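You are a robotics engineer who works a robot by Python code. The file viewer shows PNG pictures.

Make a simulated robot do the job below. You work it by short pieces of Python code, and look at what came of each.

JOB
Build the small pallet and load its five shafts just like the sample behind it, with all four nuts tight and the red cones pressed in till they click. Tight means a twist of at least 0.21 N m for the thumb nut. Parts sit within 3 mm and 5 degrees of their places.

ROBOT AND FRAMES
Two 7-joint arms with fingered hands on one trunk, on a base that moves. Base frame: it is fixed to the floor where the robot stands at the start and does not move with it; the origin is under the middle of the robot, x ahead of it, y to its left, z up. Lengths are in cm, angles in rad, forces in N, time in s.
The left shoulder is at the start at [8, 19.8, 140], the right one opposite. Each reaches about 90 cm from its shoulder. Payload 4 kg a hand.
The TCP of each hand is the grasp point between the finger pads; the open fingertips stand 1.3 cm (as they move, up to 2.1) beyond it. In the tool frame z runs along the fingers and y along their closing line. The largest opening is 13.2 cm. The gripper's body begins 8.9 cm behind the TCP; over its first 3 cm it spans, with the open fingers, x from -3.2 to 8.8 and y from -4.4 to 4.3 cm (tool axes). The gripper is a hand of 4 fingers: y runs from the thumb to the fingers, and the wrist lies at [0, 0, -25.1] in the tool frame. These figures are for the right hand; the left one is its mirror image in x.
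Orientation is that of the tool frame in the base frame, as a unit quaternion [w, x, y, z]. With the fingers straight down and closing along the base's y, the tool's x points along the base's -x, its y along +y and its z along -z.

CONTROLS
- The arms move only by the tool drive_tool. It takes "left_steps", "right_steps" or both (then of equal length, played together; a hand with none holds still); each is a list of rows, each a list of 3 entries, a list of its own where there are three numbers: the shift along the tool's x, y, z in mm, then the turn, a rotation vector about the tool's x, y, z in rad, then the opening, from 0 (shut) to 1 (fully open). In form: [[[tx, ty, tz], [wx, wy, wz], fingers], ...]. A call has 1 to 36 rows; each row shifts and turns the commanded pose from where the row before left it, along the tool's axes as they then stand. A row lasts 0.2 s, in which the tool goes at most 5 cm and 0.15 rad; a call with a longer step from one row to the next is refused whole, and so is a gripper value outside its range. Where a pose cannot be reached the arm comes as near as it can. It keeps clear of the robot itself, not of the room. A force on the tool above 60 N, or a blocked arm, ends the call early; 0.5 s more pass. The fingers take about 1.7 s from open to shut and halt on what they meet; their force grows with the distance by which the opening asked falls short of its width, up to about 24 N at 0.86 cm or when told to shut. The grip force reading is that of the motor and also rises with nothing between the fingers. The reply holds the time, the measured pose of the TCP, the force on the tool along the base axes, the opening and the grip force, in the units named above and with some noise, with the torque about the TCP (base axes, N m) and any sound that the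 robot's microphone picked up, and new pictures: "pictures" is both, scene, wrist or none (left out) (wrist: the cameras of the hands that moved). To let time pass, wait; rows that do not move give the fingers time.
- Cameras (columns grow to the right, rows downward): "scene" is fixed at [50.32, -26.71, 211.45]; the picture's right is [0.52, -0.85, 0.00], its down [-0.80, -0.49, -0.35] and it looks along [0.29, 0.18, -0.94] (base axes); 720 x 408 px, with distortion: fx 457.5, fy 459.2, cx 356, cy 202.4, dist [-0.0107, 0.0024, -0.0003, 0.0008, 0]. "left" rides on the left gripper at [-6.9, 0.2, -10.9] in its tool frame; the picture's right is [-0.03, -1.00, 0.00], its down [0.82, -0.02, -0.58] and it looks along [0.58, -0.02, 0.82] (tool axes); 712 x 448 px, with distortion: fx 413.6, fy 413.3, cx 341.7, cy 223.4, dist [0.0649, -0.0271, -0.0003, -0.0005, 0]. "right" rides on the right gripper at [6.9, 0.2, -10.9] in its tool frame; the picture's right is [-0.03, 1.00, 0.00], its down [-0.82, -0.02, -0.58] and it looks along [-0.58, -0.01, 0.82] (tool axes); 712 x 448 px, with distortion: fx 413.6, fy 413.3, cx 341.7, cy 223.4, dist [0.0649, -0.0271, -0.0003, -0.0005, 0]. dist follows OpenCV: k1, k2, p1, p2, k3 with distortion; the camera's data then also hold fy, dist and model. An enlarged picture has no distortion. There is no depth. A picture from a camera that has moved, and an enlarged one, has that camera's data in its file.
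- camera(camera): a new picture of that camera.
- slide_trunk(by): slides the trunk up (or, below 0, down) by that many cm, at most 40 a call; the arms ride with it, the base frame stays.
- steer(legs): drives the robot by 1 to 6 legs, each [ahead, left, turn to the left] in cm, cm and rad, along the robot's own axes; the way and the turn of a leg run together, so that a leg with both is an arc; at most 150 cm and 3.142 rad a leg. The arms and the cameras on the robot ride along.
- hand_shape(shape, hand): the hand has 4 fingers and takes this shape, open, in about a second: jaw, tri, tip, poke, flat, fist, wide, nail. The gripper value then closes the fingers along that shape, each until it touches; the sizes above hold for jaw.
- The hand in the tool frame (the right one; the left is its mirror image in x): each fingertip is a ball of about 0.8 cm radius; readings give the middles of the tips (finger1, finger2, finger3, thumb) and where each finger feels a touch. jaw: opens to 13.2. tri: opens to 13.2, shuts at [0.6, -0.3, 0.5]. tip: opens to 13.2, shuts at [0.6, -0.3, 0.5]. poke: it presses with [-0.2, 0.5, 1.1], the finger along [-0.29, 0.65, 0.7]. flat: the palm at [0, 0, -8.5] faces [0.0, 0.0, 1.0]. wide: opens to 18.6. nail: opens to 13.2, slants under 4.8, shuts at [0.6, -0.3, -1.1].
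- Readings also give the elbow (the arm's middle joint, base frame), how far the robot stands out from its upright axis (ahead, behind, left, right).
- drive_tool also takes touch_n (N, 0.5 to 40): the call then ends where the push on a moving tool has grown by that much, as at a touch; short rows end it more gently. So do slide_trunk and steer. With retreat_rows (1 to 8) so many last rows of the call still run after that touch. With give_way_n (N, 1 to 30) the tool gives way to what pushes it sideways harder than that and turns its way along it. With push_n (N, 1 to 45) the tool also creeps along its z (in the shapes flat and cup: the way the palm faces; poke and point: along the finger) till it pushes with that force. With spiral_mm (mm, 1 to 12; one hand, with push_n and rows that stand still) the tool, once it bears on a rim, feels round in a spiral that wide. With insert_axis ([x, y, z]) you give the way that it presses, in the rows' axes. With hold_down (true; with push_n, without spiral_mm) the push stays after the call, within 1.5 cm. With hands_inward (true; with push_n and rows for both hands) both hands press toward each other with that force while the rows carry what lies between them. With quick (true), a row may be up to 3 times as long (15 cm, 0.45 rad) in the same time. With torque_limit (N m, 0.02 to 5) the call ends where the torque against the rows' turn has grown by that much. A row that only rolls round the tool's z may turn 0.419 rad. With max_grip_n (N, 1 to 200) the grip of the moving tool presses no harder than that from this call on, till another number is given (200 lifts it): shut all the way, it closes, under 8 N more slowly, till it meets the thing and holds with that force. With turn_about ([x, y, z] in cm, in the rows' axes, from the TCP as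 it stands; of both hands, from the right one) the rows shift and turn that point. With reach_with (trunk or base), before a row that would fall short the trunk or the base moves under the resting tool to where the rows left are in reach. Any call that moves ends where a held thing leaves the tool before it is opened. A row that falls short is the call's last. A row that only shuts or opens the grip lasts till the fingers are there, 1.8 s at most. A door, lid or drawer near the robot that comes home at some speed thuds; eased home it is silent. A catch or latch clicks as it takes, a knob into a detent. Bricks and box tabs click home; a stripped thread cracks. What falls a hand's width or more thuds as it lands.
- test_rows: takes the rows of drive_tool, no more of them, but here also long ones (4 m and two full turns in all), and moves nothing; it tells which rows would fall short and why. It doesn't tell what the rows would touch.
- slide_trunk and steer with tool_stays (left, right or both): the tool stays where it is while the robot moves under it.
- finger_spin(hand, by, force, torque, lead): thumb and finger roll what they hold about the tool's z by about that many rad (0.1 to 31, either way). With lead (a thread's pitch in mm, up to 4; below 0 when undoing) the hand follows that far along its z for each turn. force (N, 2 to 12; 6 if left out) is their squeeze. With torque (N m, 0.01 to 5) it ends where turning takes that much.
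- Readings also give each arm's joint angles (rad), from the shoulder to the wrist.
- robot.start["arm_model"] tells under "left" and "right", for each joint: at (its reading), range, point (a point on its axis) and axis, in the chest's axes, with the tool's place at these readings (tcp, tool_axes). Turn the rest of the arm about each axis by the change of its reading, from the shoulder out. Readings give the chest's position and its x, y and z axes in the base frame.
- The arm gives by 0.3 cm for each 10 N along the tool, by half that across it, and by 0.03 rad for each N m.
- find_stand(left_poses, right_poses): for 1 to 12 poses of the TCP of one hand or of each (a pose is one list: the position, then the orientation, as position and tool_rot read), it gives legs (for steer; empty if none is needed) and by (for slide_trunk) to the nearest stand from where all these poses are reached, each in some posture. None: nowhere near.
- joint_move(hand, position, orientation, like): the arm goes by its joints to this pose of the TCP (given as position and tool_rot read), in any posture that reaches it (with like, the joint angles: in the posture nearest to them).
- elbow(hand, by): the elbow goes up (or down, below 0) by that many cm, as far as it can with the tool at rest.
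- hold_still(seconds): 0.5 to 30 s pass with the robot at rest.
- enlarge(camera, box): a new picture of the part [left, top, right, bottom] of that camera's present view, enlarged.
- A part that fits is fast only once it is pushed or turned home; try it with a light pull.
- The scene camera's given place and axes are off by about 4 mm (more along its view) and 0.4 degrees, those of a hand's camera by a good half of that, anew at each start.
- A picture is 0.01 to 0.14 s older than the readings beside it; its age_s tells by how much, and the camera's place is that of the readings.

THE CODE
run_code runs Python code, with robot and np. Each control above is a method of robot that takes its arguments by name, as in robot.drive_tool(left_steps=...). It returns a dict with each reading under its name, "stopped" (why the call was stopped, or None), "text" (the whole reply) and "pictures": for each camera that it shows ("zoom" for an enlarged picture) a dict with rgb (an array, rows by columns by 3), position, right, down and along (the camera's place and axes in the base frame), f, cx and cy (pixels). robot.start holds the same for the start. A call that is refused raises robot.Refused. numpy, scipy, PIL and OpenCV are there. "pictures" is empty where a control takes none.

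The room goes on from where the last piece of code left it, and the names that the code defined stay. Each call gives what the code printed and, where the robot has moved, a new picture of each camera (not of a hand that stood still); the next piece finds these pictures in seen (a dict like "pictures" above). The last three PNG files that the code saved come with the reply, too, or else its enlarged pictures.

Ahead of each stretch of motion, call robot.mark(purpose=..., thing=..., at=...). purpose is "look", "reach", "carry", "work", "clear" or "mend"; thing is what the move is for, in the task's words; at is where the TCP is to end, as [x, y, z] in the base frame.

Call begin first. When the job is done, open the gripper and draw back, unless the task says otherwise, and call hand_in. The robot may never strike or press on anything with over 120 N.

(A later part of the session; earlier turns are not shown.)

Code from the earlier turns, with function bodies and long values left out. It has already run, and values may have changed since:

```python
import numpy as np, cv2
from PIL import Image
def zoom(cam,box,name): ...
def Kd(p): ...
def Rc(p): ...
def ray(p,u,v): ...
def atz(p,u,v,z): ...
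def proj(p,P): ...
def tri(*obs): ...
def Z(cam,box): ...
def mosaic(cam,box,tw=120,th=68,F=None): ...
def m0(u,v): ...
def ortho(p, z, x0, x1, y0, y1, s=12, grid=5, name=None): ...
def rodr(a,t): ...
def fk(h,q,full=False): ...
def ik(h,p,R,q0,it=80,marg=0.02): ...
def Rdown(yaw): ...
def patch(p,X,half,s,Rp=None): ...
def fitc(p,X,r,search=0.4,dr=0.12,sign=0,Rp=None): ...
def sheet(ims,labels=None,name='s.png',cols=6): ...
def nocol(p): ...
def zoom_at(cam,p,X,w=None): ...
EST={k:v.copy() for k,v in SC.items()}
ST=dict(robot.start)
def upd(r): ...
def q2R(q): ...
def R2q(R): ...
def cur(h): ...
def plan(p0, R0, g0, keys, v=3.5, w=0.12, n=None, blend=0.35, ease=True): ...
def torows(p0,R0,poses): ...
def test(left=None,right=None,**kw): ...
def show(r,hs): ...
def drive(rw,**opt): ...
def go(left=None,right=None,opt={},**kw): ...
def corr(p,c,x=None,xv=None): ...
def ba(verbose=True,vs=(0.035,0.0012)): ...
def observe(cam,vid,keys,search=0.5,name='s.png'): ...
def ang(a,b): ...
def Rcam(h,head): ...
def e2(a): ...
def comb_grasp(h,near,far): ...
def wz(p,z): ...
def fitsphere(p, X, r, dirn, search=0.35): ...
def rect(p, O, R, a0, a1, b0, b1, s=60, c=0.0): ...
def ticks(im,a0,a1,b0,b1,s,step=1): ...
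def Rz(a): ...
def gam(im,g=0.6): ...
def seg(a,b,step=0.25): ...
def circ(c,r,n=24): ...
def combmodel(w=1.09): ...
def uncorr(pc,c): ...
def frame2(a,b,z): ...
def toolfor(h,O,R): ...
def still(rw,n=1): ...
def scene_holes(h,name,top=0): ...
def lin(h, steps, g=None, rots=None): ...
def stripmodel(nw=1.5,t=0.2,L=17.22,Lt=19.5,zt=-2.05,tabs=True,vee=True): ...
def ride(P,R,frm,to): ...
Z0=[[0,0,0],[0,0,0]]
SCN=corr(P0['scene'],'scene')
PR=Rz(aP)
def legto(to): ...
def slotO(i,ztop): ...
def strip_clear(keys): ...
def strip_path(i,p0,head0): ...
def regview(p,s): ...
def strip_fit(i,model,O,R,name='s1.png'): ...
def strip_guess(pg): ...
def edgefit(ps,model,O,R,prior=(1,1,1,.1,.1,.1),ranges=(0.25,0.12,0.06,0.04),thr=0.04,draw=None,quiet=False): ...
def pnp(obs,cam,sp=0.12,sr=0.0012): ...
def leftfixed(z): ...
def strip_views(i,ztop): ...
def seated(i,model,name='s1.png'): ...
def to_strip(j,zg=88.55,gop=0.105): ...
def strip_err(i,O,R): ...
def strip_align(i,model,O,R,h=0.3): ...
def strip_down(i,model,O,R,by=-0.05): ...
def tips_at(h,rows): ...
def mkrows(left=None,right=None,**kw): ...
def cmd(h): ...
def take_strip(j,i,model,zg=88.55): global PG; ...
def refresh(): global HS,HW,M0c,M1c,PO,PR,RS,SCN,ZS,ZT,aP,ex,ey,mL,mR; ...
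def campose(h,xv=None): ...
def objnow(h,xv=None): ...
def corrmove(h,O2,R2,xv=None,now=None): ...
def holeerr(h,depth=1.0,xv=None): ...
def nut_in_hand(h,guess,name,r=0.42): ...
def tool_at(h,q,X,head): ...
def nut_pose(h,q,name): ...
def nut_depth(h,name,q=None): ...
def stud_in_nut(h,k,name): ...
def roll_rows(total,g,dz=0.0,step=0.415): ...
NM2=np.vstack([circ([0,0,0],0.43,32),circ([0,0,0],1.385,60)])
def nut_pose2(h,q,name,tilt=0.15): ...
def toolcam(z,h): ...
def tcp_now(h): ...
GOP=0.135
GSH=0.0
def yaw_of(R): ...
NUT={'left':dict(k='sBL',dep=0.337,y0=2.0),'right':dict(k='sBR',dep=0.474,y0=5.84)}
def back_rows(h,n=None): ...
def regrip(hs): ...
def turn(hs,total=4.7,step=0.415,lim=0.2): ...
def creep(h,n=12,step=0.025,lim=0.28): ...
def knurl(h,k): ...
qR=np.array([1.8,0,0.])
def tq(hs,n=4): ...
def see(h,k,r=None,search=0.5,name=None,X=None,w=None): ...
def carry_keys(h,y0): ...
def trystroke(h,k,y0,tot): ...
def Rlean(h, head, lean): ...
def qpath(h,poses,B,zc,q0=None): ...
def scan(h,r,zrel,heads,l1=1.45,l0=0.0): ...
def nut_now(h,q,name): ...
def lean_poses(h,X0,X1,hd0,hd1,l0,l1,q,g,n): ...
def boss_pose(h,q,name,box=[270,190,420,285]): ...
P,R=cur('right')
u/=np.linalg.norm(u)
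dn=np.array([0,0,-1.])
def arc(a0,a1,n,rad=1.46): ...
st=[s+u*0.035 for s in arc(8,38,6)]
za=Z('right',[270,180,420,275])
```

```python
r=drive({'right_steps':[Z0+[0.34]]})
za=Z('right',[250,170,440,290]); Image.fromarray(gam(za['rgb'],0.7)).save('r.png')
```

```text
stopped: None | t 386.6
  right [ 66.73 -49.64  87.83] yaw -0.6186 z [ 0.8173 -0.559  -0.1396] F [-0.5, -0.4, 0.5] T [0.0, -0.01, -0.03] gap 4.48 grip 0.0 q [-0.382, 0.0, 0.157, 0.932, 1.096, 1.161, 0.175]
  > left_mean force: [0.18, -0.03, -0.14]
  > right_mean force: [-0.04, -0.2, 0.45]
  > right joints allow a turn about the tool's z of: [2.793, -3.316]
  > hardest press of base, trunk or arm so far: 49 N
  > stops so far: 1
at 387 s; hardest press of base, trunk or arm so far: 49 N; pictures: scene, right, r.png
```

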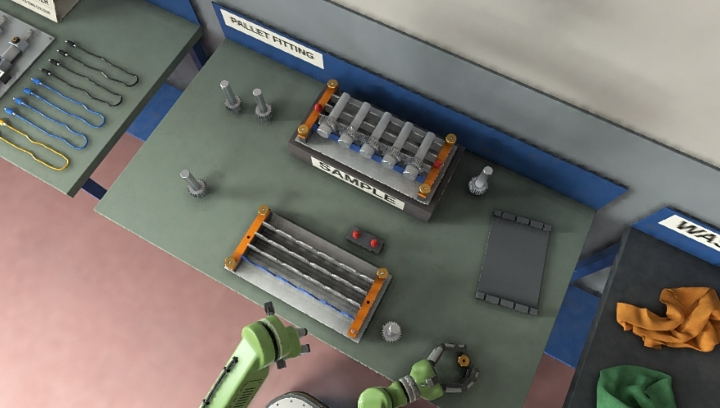

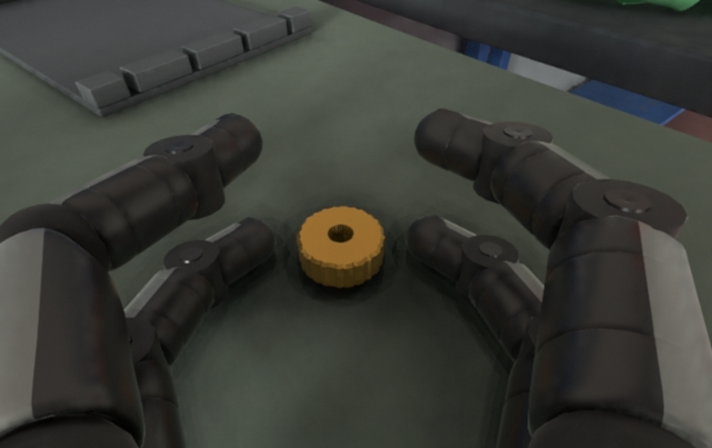

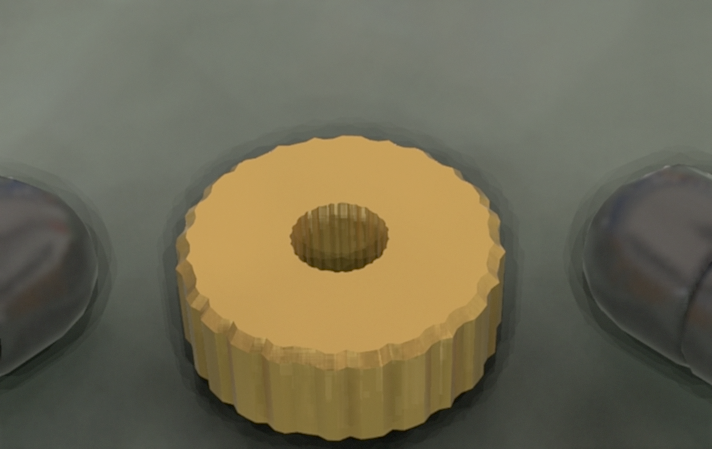

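```python
Xg=atz(corr(Z('scene',[400,325,520,393]),'scene'),0,0,86.67)
P,R=cur('right'); Xg=wz(P+R@np.array([-1.8,0,0.3]),86.67)
Xs=see('scene','n1',X=Xg,search=0.8,name='s.png'); Xr=see('right','n1',X=Xs,search=0.4)
EST['n1']=Xs
c,R=cmd('right'); l0=np.arccos(-R[2,2]); h0=np.arctan2(R[1,2],R[0,2])
Pt,Rt=tool_at('right',qR,wz(Xs,88.3),-0.4)
ps=[(c+[0,0,0.5],R,0.34),(c+[0,0,1.3],R,0.34)]+lean_poses('right',c+[0,0,1.8],Pt,h0,-0.4,l0,0,np.zeros(3),0.3,14)
print([round(min((p+Rr@np.array([sx*1.8,0,0.5]))[2] for sx in(1,-1)),1) for p,Rr,g in ps])
rr=torows(c,R,ps); t=robot.test_rows(right_steps=rr)['text']; print(t)
robot.mark(purpose='reach',thing='nut for the right front stud',at=[float(x) for x in wz(Pt,86.65)])
if t.startswith('every'):
    r=drive({'right_steps':rr})
    zt=toolcam(Z('right',[270,75,420,170]),'right'); P,R=cur('right')
    Xt,rt,ov=fitc(zt,np.array([1.8,0,P[2]-86.67]),0.425,search=0.5,dr=0.03); print('hole in tool',Xt.round(3),rt,ST['right_fingertips'])
    Image.fromarray(np.hstack([gam(zt['rgb'],0.7)[:400],cv2.resize(ov,(400,400))])).save('r.png')
```

```text
scene n1 [ 66.58 -49.53  86.67] [-0.19  0.13  0.  ] 0.418
right n1 [ 66.58 -49.46  86.67] [-0.01  0.07  0.  ] 0.43
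[np.float64(86.5), np.float64(87.3), np.float64(87.7), np.float64(87.6), np.float64(87.5), np.float64(87.5), np.float64(87.4), np.float64(87.4), np.float64(87.4), np.float64(87.4), np.float64(87.5), np.float64(87.5), np.float64(87.6), np.float64(87.7), np.float64(87.8), np.float64(87.8)]
every row is in reach
right fingertips at the last pose, as now bent (base frame): [[65.4, -52.3, 87.8], [62.1, -50.9, 87.8], [64.4, -45.3, 87.8], [67.7, -46.8, 87.8]]
stopped: None | t 390.3
  right [ 64.86 -48.82  88.39] yaw -0.4007 z [-4.e-04 -2.e-03 -1.e+00] F [-0.2, 0.4, -0.2] T [0.0, -0.02, -0.02] gap 3.91 grip 0.1 q [0.03, 0.127, 0.757, 0.693, 2.52, 1.918, -1.815]
  > right joints allow a turn about the tool's z of: [4.887, -1.222]
  > hardest press of base, trunk or arm so far: 49 N
  > stops so far: 1
hole in tool [ 1.861 -0.008  1.72 ] 0.4274218474916291 [[1.81, 2.81, 0.41], [-1.79, 2.69, 0.55], [-1.75, -2.92, 0.54], [1.88, -2.69, 0.54]]
at 390 s; hardest press of base, trunk or arm so far: 49 N; pictures: scene, right, s.png, r.png
```

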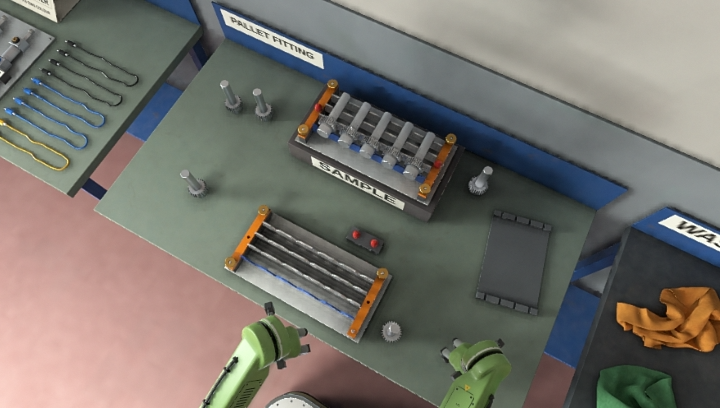

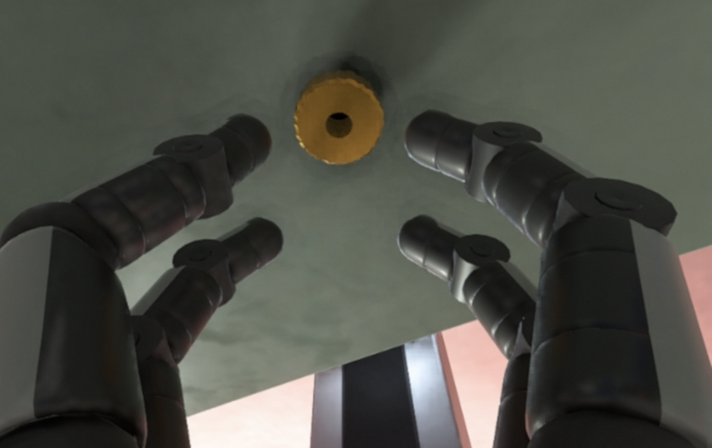

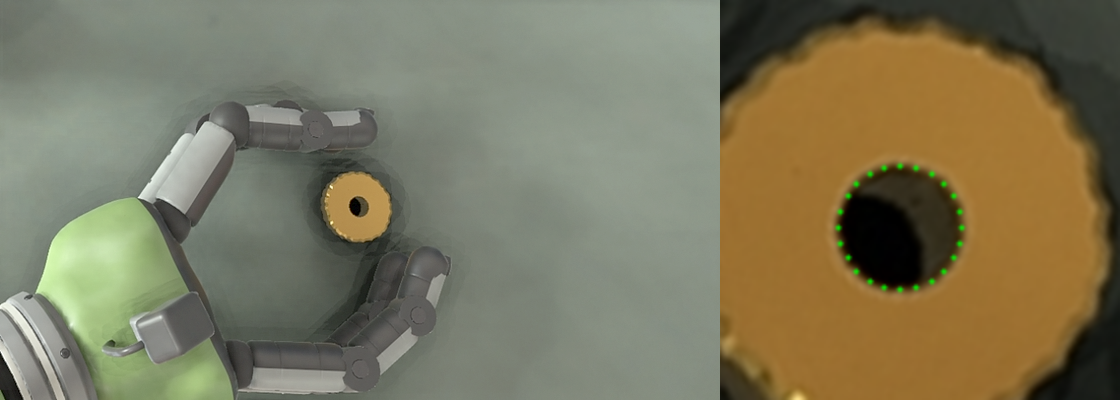

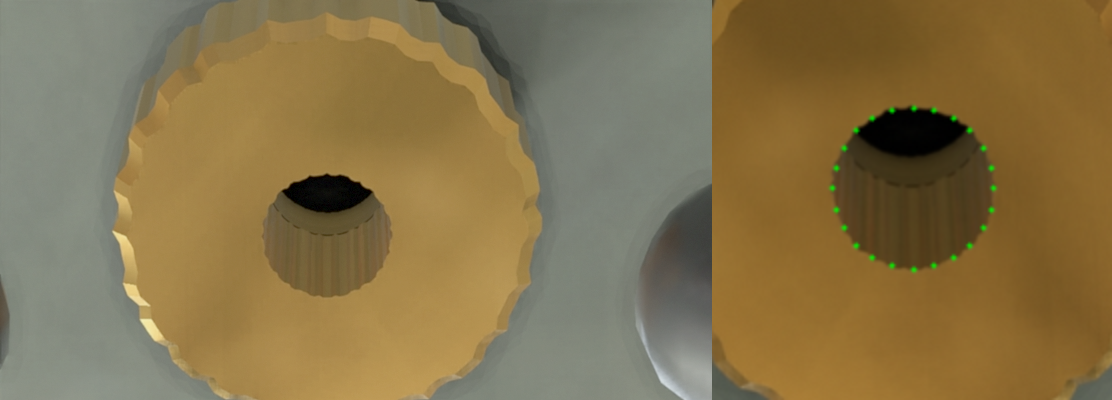

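```python
c,R=cmd('right'); P,_=cur('right'); dz=86.66-0.5*(c[2]+P[2])
r=drive(lin('right',[[0,0,dz*0.35],[0,0,dz*0.35],[0,0,dz*0.2],[0,0,dz*0.1]]),touch_n=5)
def hole_tool(h,q,name,box=None):
    zt0=toolcam(robot.camera(camera=h)['pictures'][h],h); zt=toolcam(zoom_at(h,zt0,np.array(q,float),w=150),h)
    Xt,rt,ov=fitc(zt,np.array(q,float),0.425,search=0.4,dr=0.03)
    O,Rn=edgefit([zt],NM2,Xt,np.diag([1,-1,-1.]),prior=(.3,.3,.15,.15,.15,.001),ranges=(0.12,0.06,0.03),quiet=True)
    im=gam(zt['rgb'],0.7).copy()
    for u_,v_ in proj(zt,O+np.vstack([NM2,circ([0,0,-1.1],0.43,32)])[:,:3]@Rn.T): cv2.circle(im,(int(round(u_)),int(round(v_))),1,(0,255,0),-1)
    Image.fromarray(im).save(name); print('hole in tool',Xt.round(3),round(rt,3),'fit',O.round(3),'axis',Rn[:,2].round(3)); return Xt,O,Rn
if not r['stopped']:
    r=drive({'right_steps':[Z0+[0.0]]*4},max_grip_n=11)
    hole_tool('right',[1.8,0,0],'r0.png')
    robot.mark(purpose='carry',thing='nut for the right front stud',at=[56.0,-22.4,92.2])
    r=drive(lin('right',[[0,0,0.4],[0,0,0.8],[0,0,0.8]]))
    hole_tool('right',[1.8,0,0],'r.png'); print(ST['right_fingertips'])
```

```text
stopped: None | t 391.6
  right [ 64.75 -48.87  86.51] yaw -0.3987 z [ 0. -0. -1.] F [0.4, 0.0, -0.4] T [0.0, 0.0, 0.02] gap 3.91 grip 0.1 q [0.031, 0.15, 0.705, 0.681, 2.552, 1.859, -1.787]
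  > right joints allow a turn about the tool's z of: [4.887, -1.222]
  > hardest press of base, trunk or arm so far: 49 N
  > stops so far: 1
stopped: None | t 393.5
  right [ 64.74 -48.87  86.51] yaw -0.3987 z [ 0. -0. -1.] F [-0.4, -0.4, 0.5] T [-0.03, 0.01, 0.0] gap 1.56 grip 11.0 q [0.031, 0.148, 0.705, 0.681, 2.552, 1.859, -1.789]
  > left_mean force: [0.15, -0.12, -0.11]
  > right_mean force: [0.05, -0.05, -0.05]
  > right_touch: [[1.94, 1.41, 0.52], -, -, [1.8, -1.51, 0.46]]
  > right joints allow a turn about the tool's z of: [4.887, -1.222]
  > hardest press of base, trunk or arm so far: 49 N
  > stops so far: 1
hole in tool [ 1.927 -0.08   0.   ] 0.427 fit [ 1.958 -0.08  -0.061] axis [-0.027  0.003 -1.   ]
stopped: None | t 394.5
  right [ 64.94 -48.77  88.65] yaw -0.3987 z [ 0. -0. -1.] F [-0.4, -0.1, -0.3] T [-0.01, 0.03, 0.0] gap 1.59 grip 11.1 q [0.03, 0.124, 0.763, 0.698, 2.517, 1.927, -1.82]
  > right_touch: [[1.89, 1.34, 0.45], -, -, [1.79, -1.56, 0.45]]
  > right joints allow a turn about the tool's z of: [4.887, -1.222]
  > hardest press of base, trunk or arm so far: 49 N
  > stops so far: 1
hole in tool [ 1.906 -0.083  0.   ] 0.432 fit [ 1.821 -0.085  0.176] axis [ 0.002 -0.039 -0.999]
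[[1.72, 1.93, 0.47], [-1.82, 0.7, 0.5], [-1.75, -0.31, 0.43], [1.83, -2.05, 0.57]]
at 394 s; hardest press of base, trunk or arm so far: 49 N; pictures: scene, right, r0.png, r.png
```

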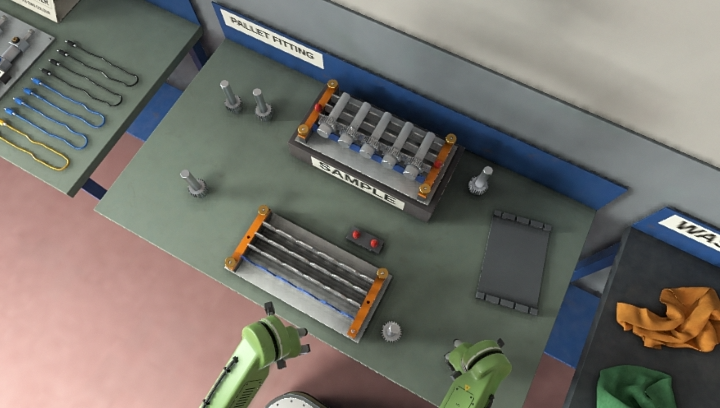

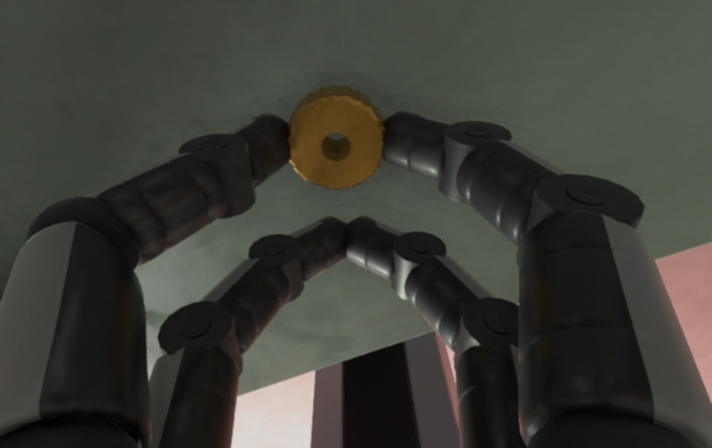

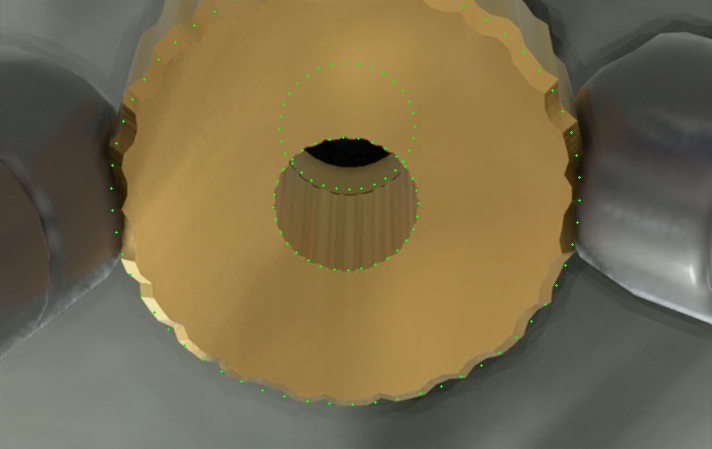

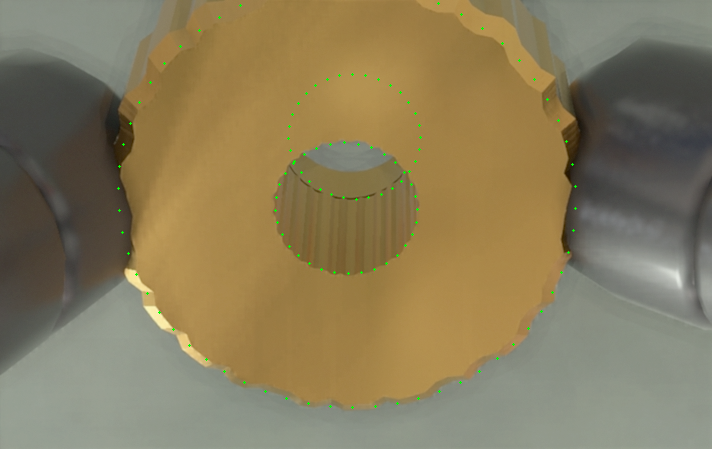

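```python
Xst=see('scene','sFR',search=0.3); EST['sFR']=wz(0.5*(Xst+EST['sFR']),91.866)
qn=np.array([1.97,-0.08,-0.1])
Ph,Rh=tool_at('right',qn,wz(EST['sFR'],94.1),0.5); print(Ph)
cl,Rl=cmd('left')
rw=mkrows([([50,0,98],None,None)],[([59,-44,93],Rdown(-0.2),None),([54.7,-35,94.8],Rdown(0.1),None),([54.8,-27,94.8],Rdown(0.35),None),(Ph,Rh,None)],v=2.5)
t=robot.test_rows(**rw)['text']; print(len(rw['right_steps']),t)
if t.startswith('every'):
    r=drive(rw)
    if not r['stopped']:
        hole_tool('right',qn,'r0.png'); Xh,Xs=nut_now('right',qn,'r.png'); print(EST['sFR'],cmd('right')[0]+cmd('right')[1]@qn)
```

```text
scene sFR [ 57.53 -21.54  91.87] [-0.01 -0.01  0.  ] 0.296
[ 55.84935568 -22.55430482  94.        ]
15 every row is in reach
left fingertips at the last pose, as now bent (base frame): [[49.2, 3.1, 97.6], [46.8, 0.5, 97.5], [50.7, -3.2, 97.5], [53.1, -0.6, 97.5]]
right fingertips at the last pose, as now bent (base frame): [[58.3, -23.3, 93.5], [54.6, -24.0, 93.5], [54.1, -23.1, 93.5], [56.5, -19.9, 93.5]]
stopped: None | t 398.6
  left [49.91  0.   98.15] yaw -2.3342 z [-1.8e-03 -8.0e-04 -1.0e+00] F [-0.6, -0.6, 0.7] T [0.01, -0.05, -0.01] gap 3.7 grip 0.1 q [0.232, -0.464, 1.028, 1.414, 2.075, 2.602, -2.065]
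  right [ 55.87 -22.6   94.06] yaw 0.4992 z [-5.0e-04  1.9e-03 -1.0e+00] F [-0.2, 0.3, -0.7] T [-0.03, 0.02, -0.01] gap 1.62 grip 11.0 q [-0.565, -0.019, 0.963, 0.78, 2.405, 2.136, -2.238]
  > right_touch: [[1.85, 1.36, 0.57], -, -, [1.78, -1.5, 0.46]]
  > left joints allow a turn about the tool's z of: [1.047, -5.236]
  > right joints allow a turn about the tool's z of: [5.411, -0.873]
  > hardest press of base, trunk or arm so far: 49 N
  > stops so far: 1
hole in tool [ 1.982 -0.081 -0.1  ] 0.427 fit [ 1.939 -0.08  -0.008] axis [-0.011  0.007 -1.   ]
right hand [ 57.499 -21.492  94.161] 0.425 in tool [ 1.96  -0.194 -0.1  ] scene [ 57.325 -21.706  94.161] 0.346 tri [ 57.328 -21.634  93.689] [0.057, 0.057]
[ 57.53983928 -21.5396299   91.866     ] [ 57.53772671 -21.4990255   94.0925    ]
at 399 s; hardest press of base, trunk or arm so far: 49 N; pictures: scene, right, left, r0.png, r.png
```

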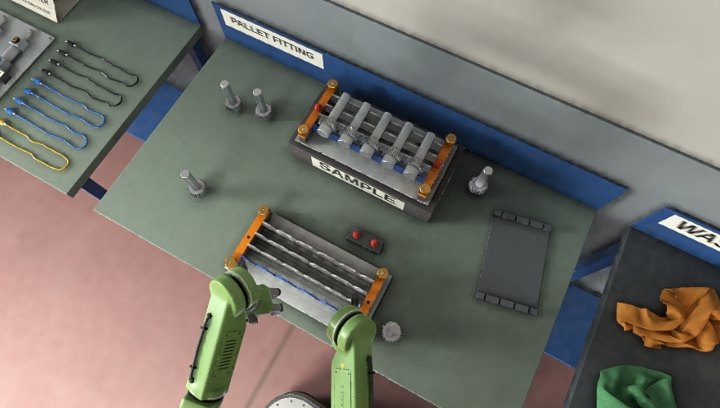

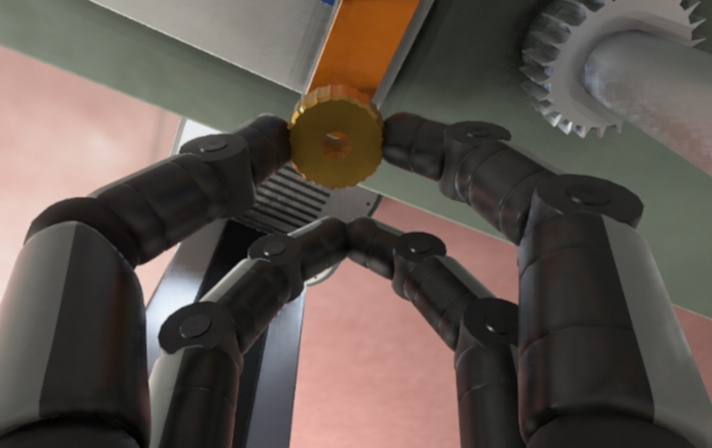

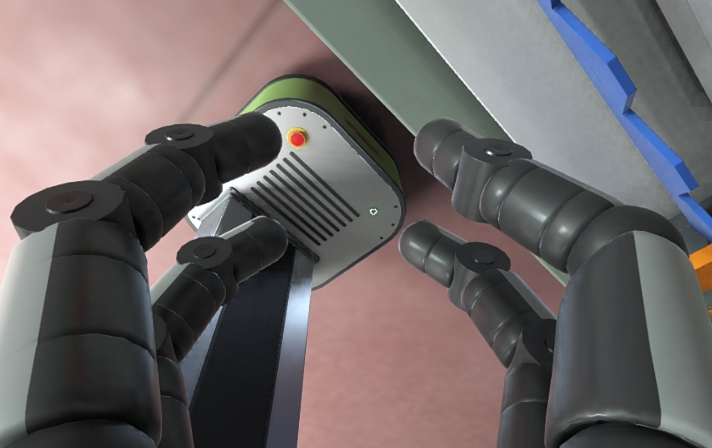

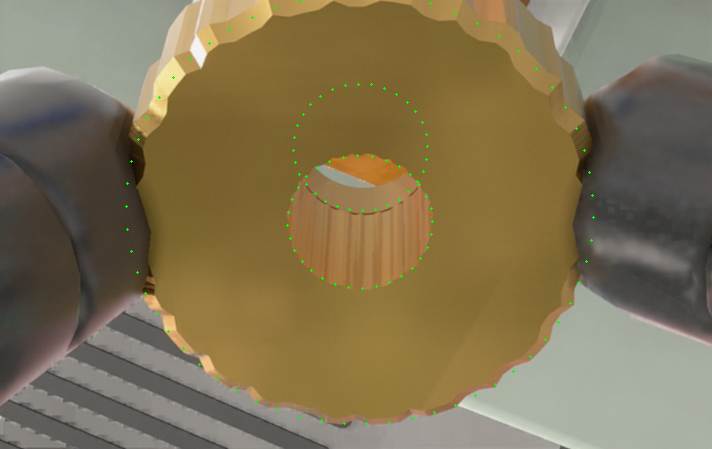

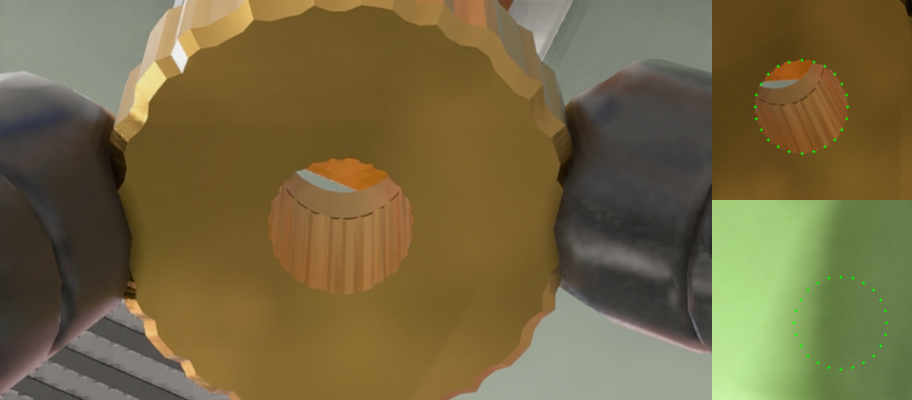

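```python
def campose_avg(h,n=8):
    ps=[robot.camera(camera=h)['pictures'][h] for _ in range(n)]; p=dict(ps[-1])
    for k in('position','right','down','along'): p[k]=np.mean([q[k] for q in ps],0)
    print('spread',np.std([q['position'] for q in ps],0).round(3))
    return p
pa=campose_avg('right')
def withpose(z,p):
    z=dict(z)
    for k in('position','right','down','along'): z[k]=p[k]
    return z
z=corr(withpose(Z('right',[220,0,480,164]),pa),'right'); O=wz(EST['sFR'],90.25)
im=gam(rect(z,O,PR,-3,5,-3,3,100),0.6).copy()
for yy in(-1,1): cv2.line(im,(0,300-100*yy),(800,300-100*yy),(0,255,0),1)
cv2.circle(im,(300,300),3,(255,0,0),-1)
for xx in np.arange(-2,0,0.5): cv2.line(im,(int(300+100*xx),280),(int(300+100*xx),320),(0,255,255),1)
zs=corr(zoom_at('scene',SCN,EST['sFL']),'scene'); im2=gam(rect(zs,wz(EST['sFL'],90.25),PR,-3,5,-3,3,100),0.6).copy()
for yy in(-1,1): cv2.line(im2,(0,300-100*yy),(800,300-100*yy),(0,255,0),1)
for xx in np.arange(-2,0,0.5): cv2.line(im2,(int(300+100*xx),280),(int(300+100*xx),320),(0,255,255),1)
Image.fromarray(np.hstack([im,im2])).save('r.png')
Xh,rr,ov=fitc(z if False else corr(withpose(Z('right',[265,100,415,195]),pa),'right'),wz(EST['sFR'],94.12),0.425,search=0.3,dr=0.03); print(Xh,rr)
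```

```text
spread [0. 0. 0.]
[ 57.48181546 -21.49913925  94.12      ] 0.4257915530609005
at 399 s; hardest press of base, trunk or arm so far: 49 N; pictures: r.png
```

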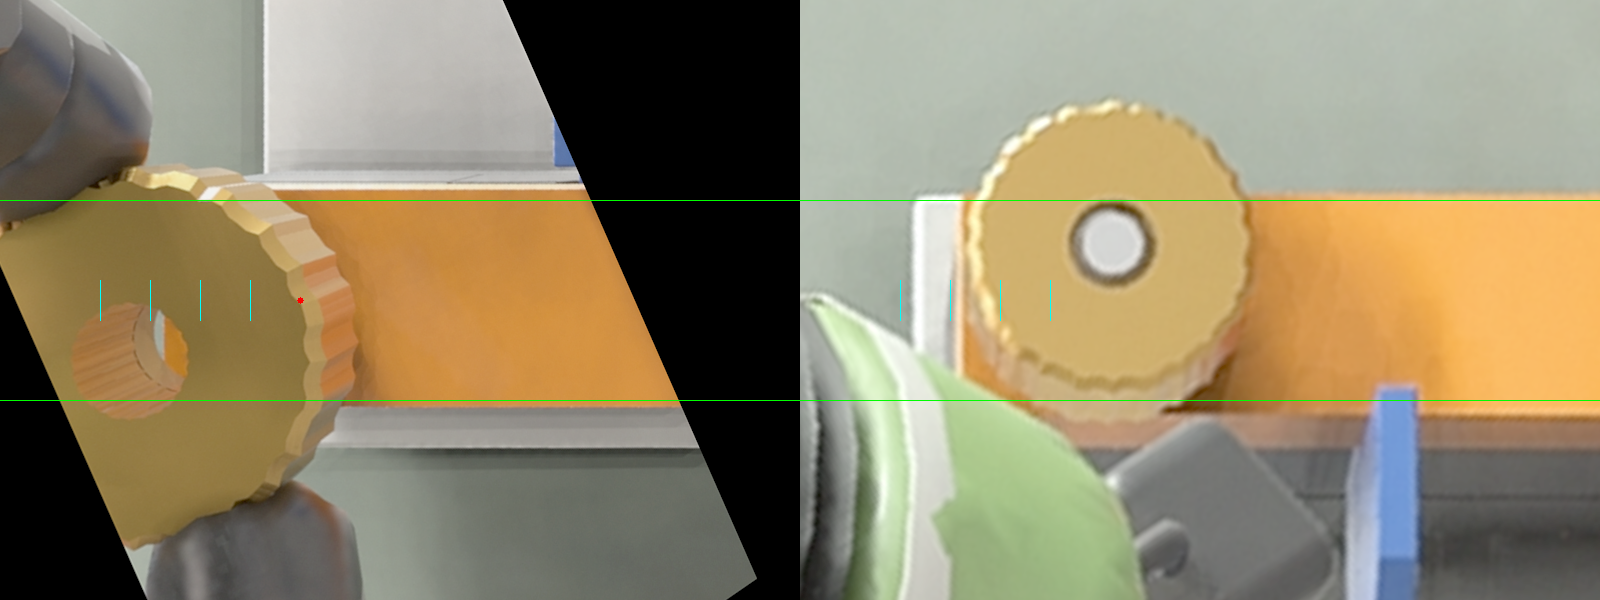

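```python
r=drive(lin('right',[[0.04,0,-0.3],[0,0,-0.2]]+[[0,0,-0.15]]*10),touch_n=4)
print(stud_in_nut('right','sFR','r.png'))
```

```text
stopped: stopped in row 12 (right hand): the force on the tool changed by as much as was asked; the commanded pose now lies on the row's line, as far along as the tool got | t 401.8
  right [ 55.85 -22.46  92.36] yaw 0.4972 z [-5.0e-04  1.9e-03 -1.0e+00] F [-1.2, -0.7, 0.2] T [0.01, -0.02, -0.03] gap 1.28 grip 10.8 q [-0.565, 0.002, 0.909, 0.775, 2.44, 2.077, -2.201]
  > right_touch: [[1.79, 1.39, 0.36], -, -, [1.84, -1.41, 0.44]]
  > right joints allow a turn about the tool's z of: [5.236, -0.873]
  > hardest press of base, trunk or arm so far: 49 N
  > stops so far: 1
  > stopped in row 12 (right hand): the force on the tool changed by as much as was asked; the commanded pose now lies on the row's line, as far along as the tool got
right stud top below nut top 0.289 r 0.442 0.302 nut in tool [ 1.85 -0.1   0.21]
0.2894797391837988
at 402 s; hardest press of base, trunk or arm so far: 49 N; pictures: scene, right, r.png
```

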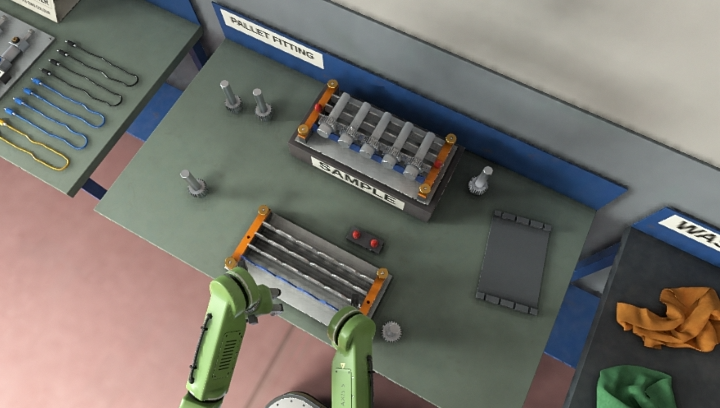

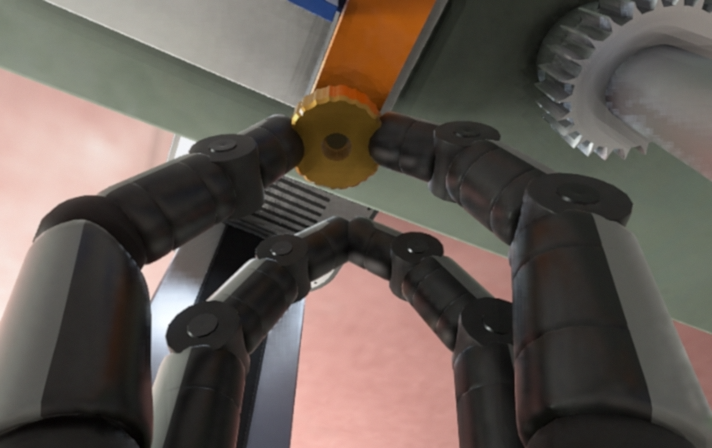

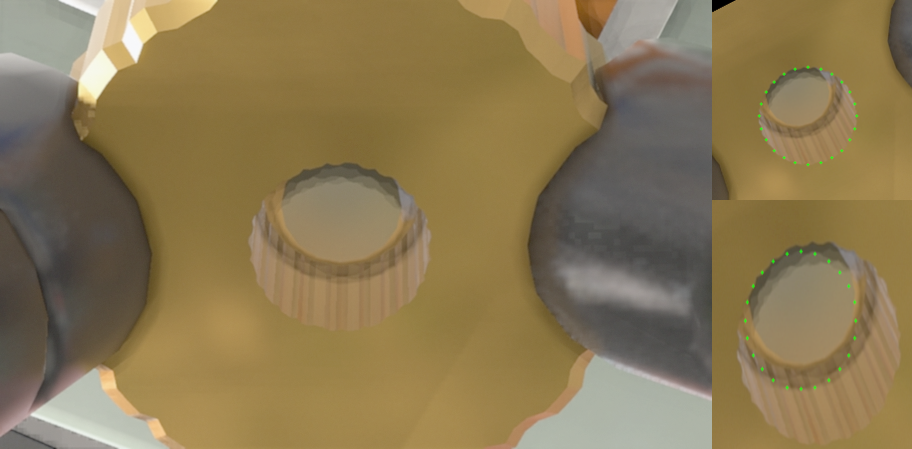

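```python
NUT['right']={'k':'sFR','dep':0.49,'y0':0.5}
c,R=cmd('right'); S=wz(EST['sFR'],0)
rows=[Z0+[0.29]]+torows(c,R,plan(c,R,0.29,[(wz(c+(S-c)*0.25,92.78),None,None),(wz(S,92.78),Rdown(0.5),None)],n=4,ease=False))
rows+=[Z0+[GOP],[[0,0,4.8],[0,0,0],GOP],Z0+[GSH],Z0+[GSH]]
robot.mark(purpose='work',thing='right front nut: screw down and tighten',at=[float(x) for x in wz(S,91.8)])
t=robot.test_rows(right_steps=rows+roll_rows(4.7,GSH,dz=0.094))['text']; print(t)
if t.startswith('every'):
    r=drive({'right_steps':rows},max_grip_n=200)
    for i in range(5):
        if r['stopped']: break
        if i: r=regrip(['right'])
        if r['stopped']: break
        r=turn(['right'],total=4.7,lim=0.22)
        if NUT['right']['seen']<0.08 and i>=3: break
```

```text
every row is in reach
right fingertips at the last pose, as now bent (base frame): [[58.1, -19.2, 91.7], [59.0, -22.8, 91.7], [58.4, -23.1, 91.6], [55.2, -20.8, 91.7]]
stopped: None | t 406.2
  right [ 57.48 -21.64  92.13] yaw 0.4929 z [-0.001   0.0039 -1.    ] F [-1.2, -6.1, 1.4] T [0.0, -0.06, -0.12] gap 0.85 grip 0.1 q [-0.564, 0.098, 0.845, 0.719, 2.459, 2.04, -2.18]
  > left_mean force: [-0.14, -0.08, 0.06]
  > right_mean force: [-0.49, -4.24, 0.3]
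  > right joints allow a turn about the tool's z of: [5.236, -0.873]
  > hardest press of base, trunk or arm so far: 49 N
  > stops so far: 1
stopped: None | t 409.1
  right [ 57.65 -21.65  92.21] yaw 2.0800 z [ 7.0e-04 -2.7e-03 -1.0e+00] F [1.6, -4.9, 0.8] T [0.02, 0.03, 0.02] gap 0.0 grip 23.9 q [-0.567, 0.298, 0.316, 1.18, 2.328, 2.251, 2.393]
  > right joints allow a turn about the tool's z of: [0.524, -5.585]
  > hardest press of base, trunk or arm so far: 49 N
  > stops so far: 1
right stud top below nut top 0.388 r 0.438 0.288 nut in tool [ 0.23 -0.08 -0.05]
right expected 0.396
stopped: None | t 414.8
  right [ 57.36 -21.58  92.18] yaw 0.4992 z [-0.001  -0.0044 -1.    ] F [0.2, -1.7, -0.5] T [0.01, 0.01, 0.0] gap 0.17 grip 24.1 q [-0.567, 0.11, 0.806, 0.761, 2.44, 2.066, -2.197]
  > right_touch: [[1.44, 0.68, 0.48], [-1.43, 0.45, 0.49], [-1.34, -0.48, 0.51], [1.26, -0.56, 0.55]]
  > right joints allow a turn about the tool's z of: [5.236, -0.873]
  > hardest press of base, trunk or arm so far: 49 N
  > stops so far: 1
stopped: None | t 417.7
  right [ 57.7  -21.53  92.11] yaw 2.0827 z [ 0.0024 -0.0037 -1.    ] F [2.4, 0.6, 0.6] T [0.0, -0.02, 0.02] gap 0.01 grip 22.9 q [-0.565, 0.311, 0.284, 1.203, 2.327, 2.253, 2.391]
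  > right joints allow a turn about the tool's z of: [0.524, -5.585]
  > hardest press of base, trunk or arm so far: 49 N
  > stops so far: 1
right stud top below nut top 0.290 r 0.434 0.284 nut in tool [ 0.17 -0.16 -0.05]
right expected 0.303
stopped: None | t 422.9
  right [ 57.58 -21.72  91.96] yaw 0.4992 z [-0.0068  0.0024 -1.    ] F [-1.8, -2.2, -0.2] T [0.0, 0.0, -0.02] gap 0.01 grip 24.2 q [-0.562, 0.126, 0.768, 0.775, 2.452, 2.056, -2.197]
  > right_touch: [[1.61, 0.34, 0.38], -, -, -]
  > right joints allow a turn about the tool's z of: [5.236, -0.873]
  > hardest press of base, trunk or arm so far: 49 N
  > stops so far: 1
stopped: None | t 425.8
  right [ 57.66 -21.52  91.93] yaw 2.0783 z [-0.0013 -0.0062 -1.    ] F [3.7, -3.3, 0.9] T [0.04, 0.02, 0.03] gap 0.01 grip 24.0 q [-0.569, 0.321, 0.271, 1.19, 2.339, 2.234, 2.405]
  > right joints allow a turn about the tool's z of: [0.524, -5.585]
  > hardest press of base, trunk or arm so far: 49 N
  > stops so far: 1
right stud top below nut top 0.201 r 0.428 0.287 nut in tool [ 0.21 -0.11 -0.14]
right expected 0.209
stopped: None | t 431.1
  right [ 57.41 -21.56  91.73] yaw 0.5035 z [-0.0039 -0.001  -1.    ] F [0.6, -2.7, 0.3] T [-0.01, -0.01, 0.0] gap 0.1 grip 21.4 q [-0.565, 0.133, 0.745, 0.792, 2.447, 2.061, -2.199]
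  > right_touch: [[1.34, 0.36, 0.4], [-1.57, 0.09, 0.33], [-1.63, -0.06, 0.27], [1.43, -0.1, 0.24]]
  > right joints allow a turn about the tool's z of: [5.236, -0.873]
  > hardest press of base, trunk or arm so far: 49 N
  > stops so far: 1
stopped: None | t 434.0
  right [ 57.54 -21.51  91.8 ] yaw 2.0783 z [-0.0051 -0.0086 -1.    ] F [3.6, -2.1, 0.2] T [0.08, 0.0, 0.02] gap 0.0 grip 24.0 q [-0.567, 0.323, 0.26, 1.196, 2.339, 2.232, 2.407]
  > right joints allow a turn about the tool's z of: [0.524, -5.585]
  > hardest press of base, trunk or arm so far: 49 N
  > stops so far: 1
right stud top below nut top 0.122 r 0.429 0.294 nut in tool [-0.01 -0.01 -0.19]
right expected 0.116
stopped: None | t 439.7
  right [ 57.46 -21.57  91.88] yaw 0.4948 z [-0.0024 -0.0068 -1.    ] F [-1.9, -3.2, 0.3] T [0.04, 0.18, 0.04] gap 0.0 grip 25.1 q [-0.567, 0.133, 0.742, 0.798, 2.438, 2.065, -2.192]
  > right_touch: [[1.62, 0.29, 0.36], -, -, -]
  > right joints allow a turn about the tool's z of: [5.236, -0.873]
  > hardest press of base, trunk or arm so far: 49 N
  > stops so far: 1
stopped: None | t 442.6
  right [ 57.56 -21.63  91.76] yaw 2.0738 z [-0.0031 -0.0052 -1.    ] F [3.7, 0.0, 0.7] T [-0.01, -0.03, 0.04] gap 0.0 grip 23.8 q [-0.567, 0.328, 0.253, 1.197, 2.34, 2.234, 2.409]
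  > right joints allow a turn about the tool's z of: [0.524, -5.585]
  > hardest press of base, trunk or arm so far: 49 N
  > stops so far: 1
right stud top below nut top 0.029 r 0.42 0.291 nut in tool [ 0.18  0.02 -0.14]
right expected 0.022
at 443 s; hardest press of base, trunk or arm so far: 49 N; pictures: scene, right, right.png
```

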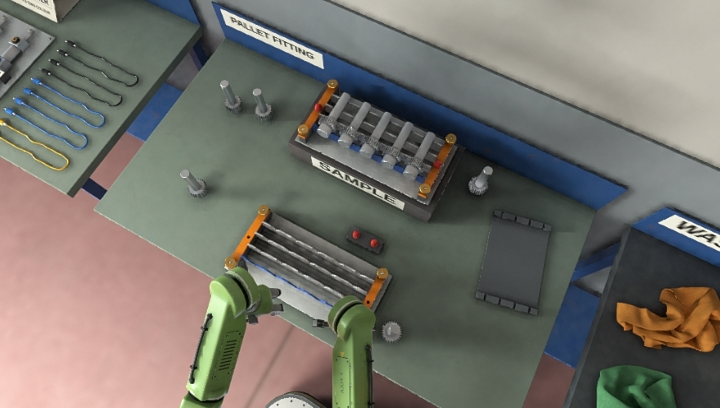

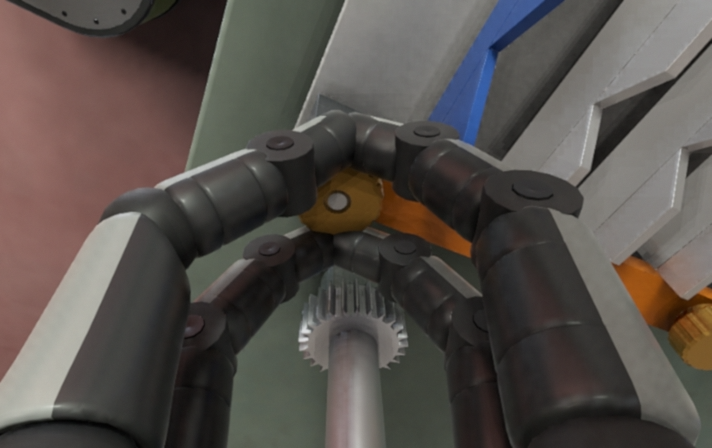

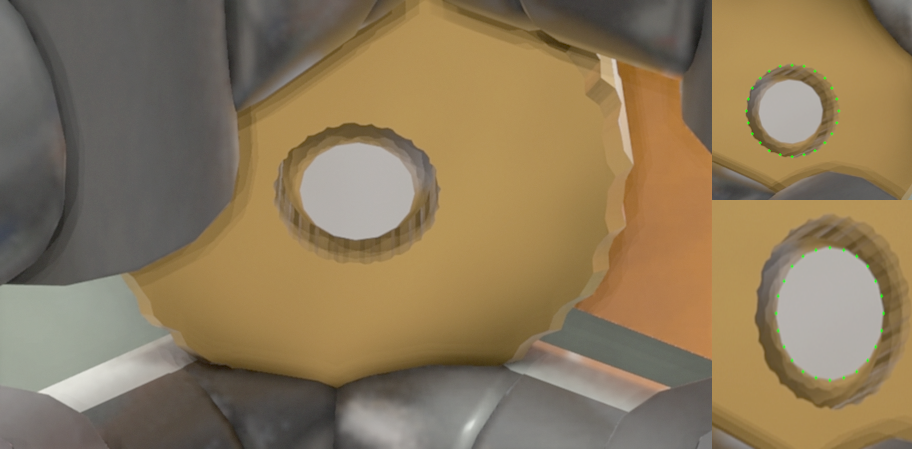

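```python
NUT['right'].update(dep=0.07)
rr,n=back_rows('right')
r=drive({'right_steps':rr+[Z0+[GSH]]+roll_rows(1.6,GSH,dz=0.03,step=0.4)})
if not r['stopped']:
    y=yaw_of(cmd('right')[1])
    r=drive({'right_steps':roll_rows(0.6,GSH,dz=0.01,step=0.2)+roll_rows(2.4,GSH,dz=0.04,step=0.1)},torque_limit=0.17)
    print('turned',(y-yaw_of(cmd('right')[1]))%(2*np.pi))
    stud_in_nut('right','sFR','r.png')
```

```text
stopped: None | t 448.8
  right [ 57.57 -21.5   91.72] yaw -1.1028 z [-0.0062  0.0014 -1.    ] F [-0.2, -2.0, -0.7] T [-0.02, -0.04, 0.03] gap 0.0 grip 21.3 q [-0.565, 0.202, 0.555, 0.965, 2.405, 2.138, -0.641]
  > right_touch: [[1.62, 0.42, 0.36], -, -, -]
  > right joints allow a turn about the tool's z of: [3.665, -2.443]
  > hardest press of base, trunk or arm so far: 49 N
  > stops so far: 1
stopped: stopped in row 16 (right hand): the torque grew by the amount asked; the commanded pose is now the measured one | t 453.4
  right [ 57.58 -21.47  91.75] yaw -2.9011 z [-0.0017 -0.0022 -1.    ] F [0.8, -2.3, -0.4] T [0.04, 0.19, 0.11] gap 0.0 grip 23.5 q [-0.569, 0.274, 0.372, 1.117, 2.36, 2.201, 1.122]
  > right joints allow a turn about the tool's z of: [1.92, -4.189]
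  > hardest press of base, trunk or arm so far: 49 N
  > stops so far: 1
  > stopped in row 16 (right hand): the torque grew by the amount asked; the commanded pose is now the measured one
turned 1.8023460829953533
right stud top below nut top -0.036 r 0.419 0.291 nut in tool [ 0.15  0.   -0.08]
at 453 s; hardest press of base, trunk or arm so far: 49 N; pictures: scene, right, r.png
```

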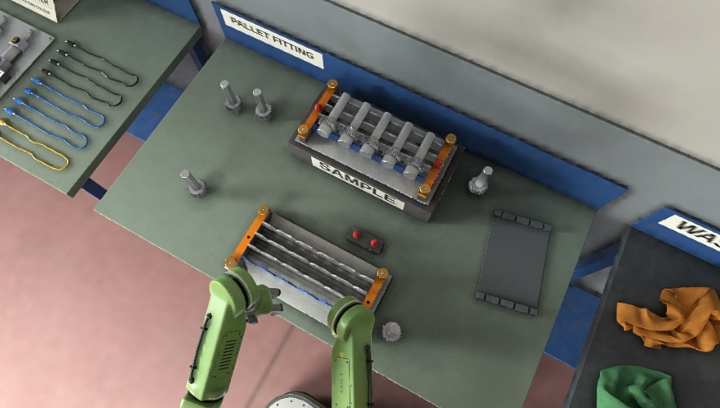

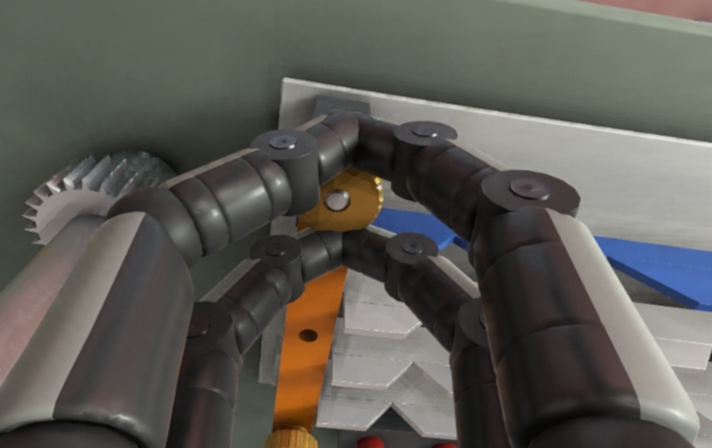

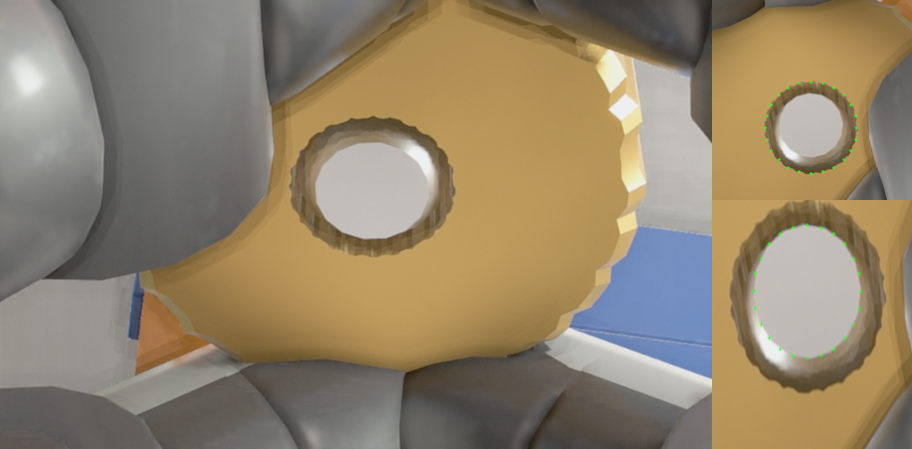

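```python
k0=knurl('right','sFR'); y=yaw_of(cmd('right')[1])
r=drive({'right_steps':[[[0,0,-0.7],[0,0,0.04],GSH]]*3+[[[0,0,0],[0,0,0.04],GSH]]*4+[Z0+[GSH]]*2},torque_limit=0.22)
print('turned',(y-yaw_of(cmd('right')[1]))%(2*np.pi),ST['right_fingertips'])
k1=knurl('right','sFR'); Image.fromarray(np.vstack([k0,k1])).save('l.png'); stud_in_nut('right','sFR','r.png')
```

```text
stopped: None | t 455.6
  right [ 57.61 -21.14  91.88] yaw 3.1016 z [ 4.e-03 -1.e-04 -1.e+00] F [4.6, 5.2, -0.6] T [-0.01, 0.0, 0.1] gap 0.0 grip 24.0 q [-0.571, 0.286, 0.346, 1.141, 2.358, 2.208, 1.401]
  > left_mean force: [-0.65, 0.2, -0.32]
  > right_mean force: [3.61, 4.71, 0.01]
  > right joints allow a turn about the tool's z of: [1.571, -4.538]
  > hardest press of base, trunk or arm so far: 49 N
  > stops so far: 1
turned 0.27997241222461966 [[1.81, 0.57, 0.53], [-1.85, 0.4, 0.31], [-1.8, -0.28, 0.46], [1.99, 0.21, 0.05]]
right stud top below nut top -0.035 r 0.416 0.289 nut in tool [ 0.28 -0.4   0.05]
at 456 s; hardest press of base, trunk or arm so far: 49 N; pictures: scene, right, l.png, r.png
```

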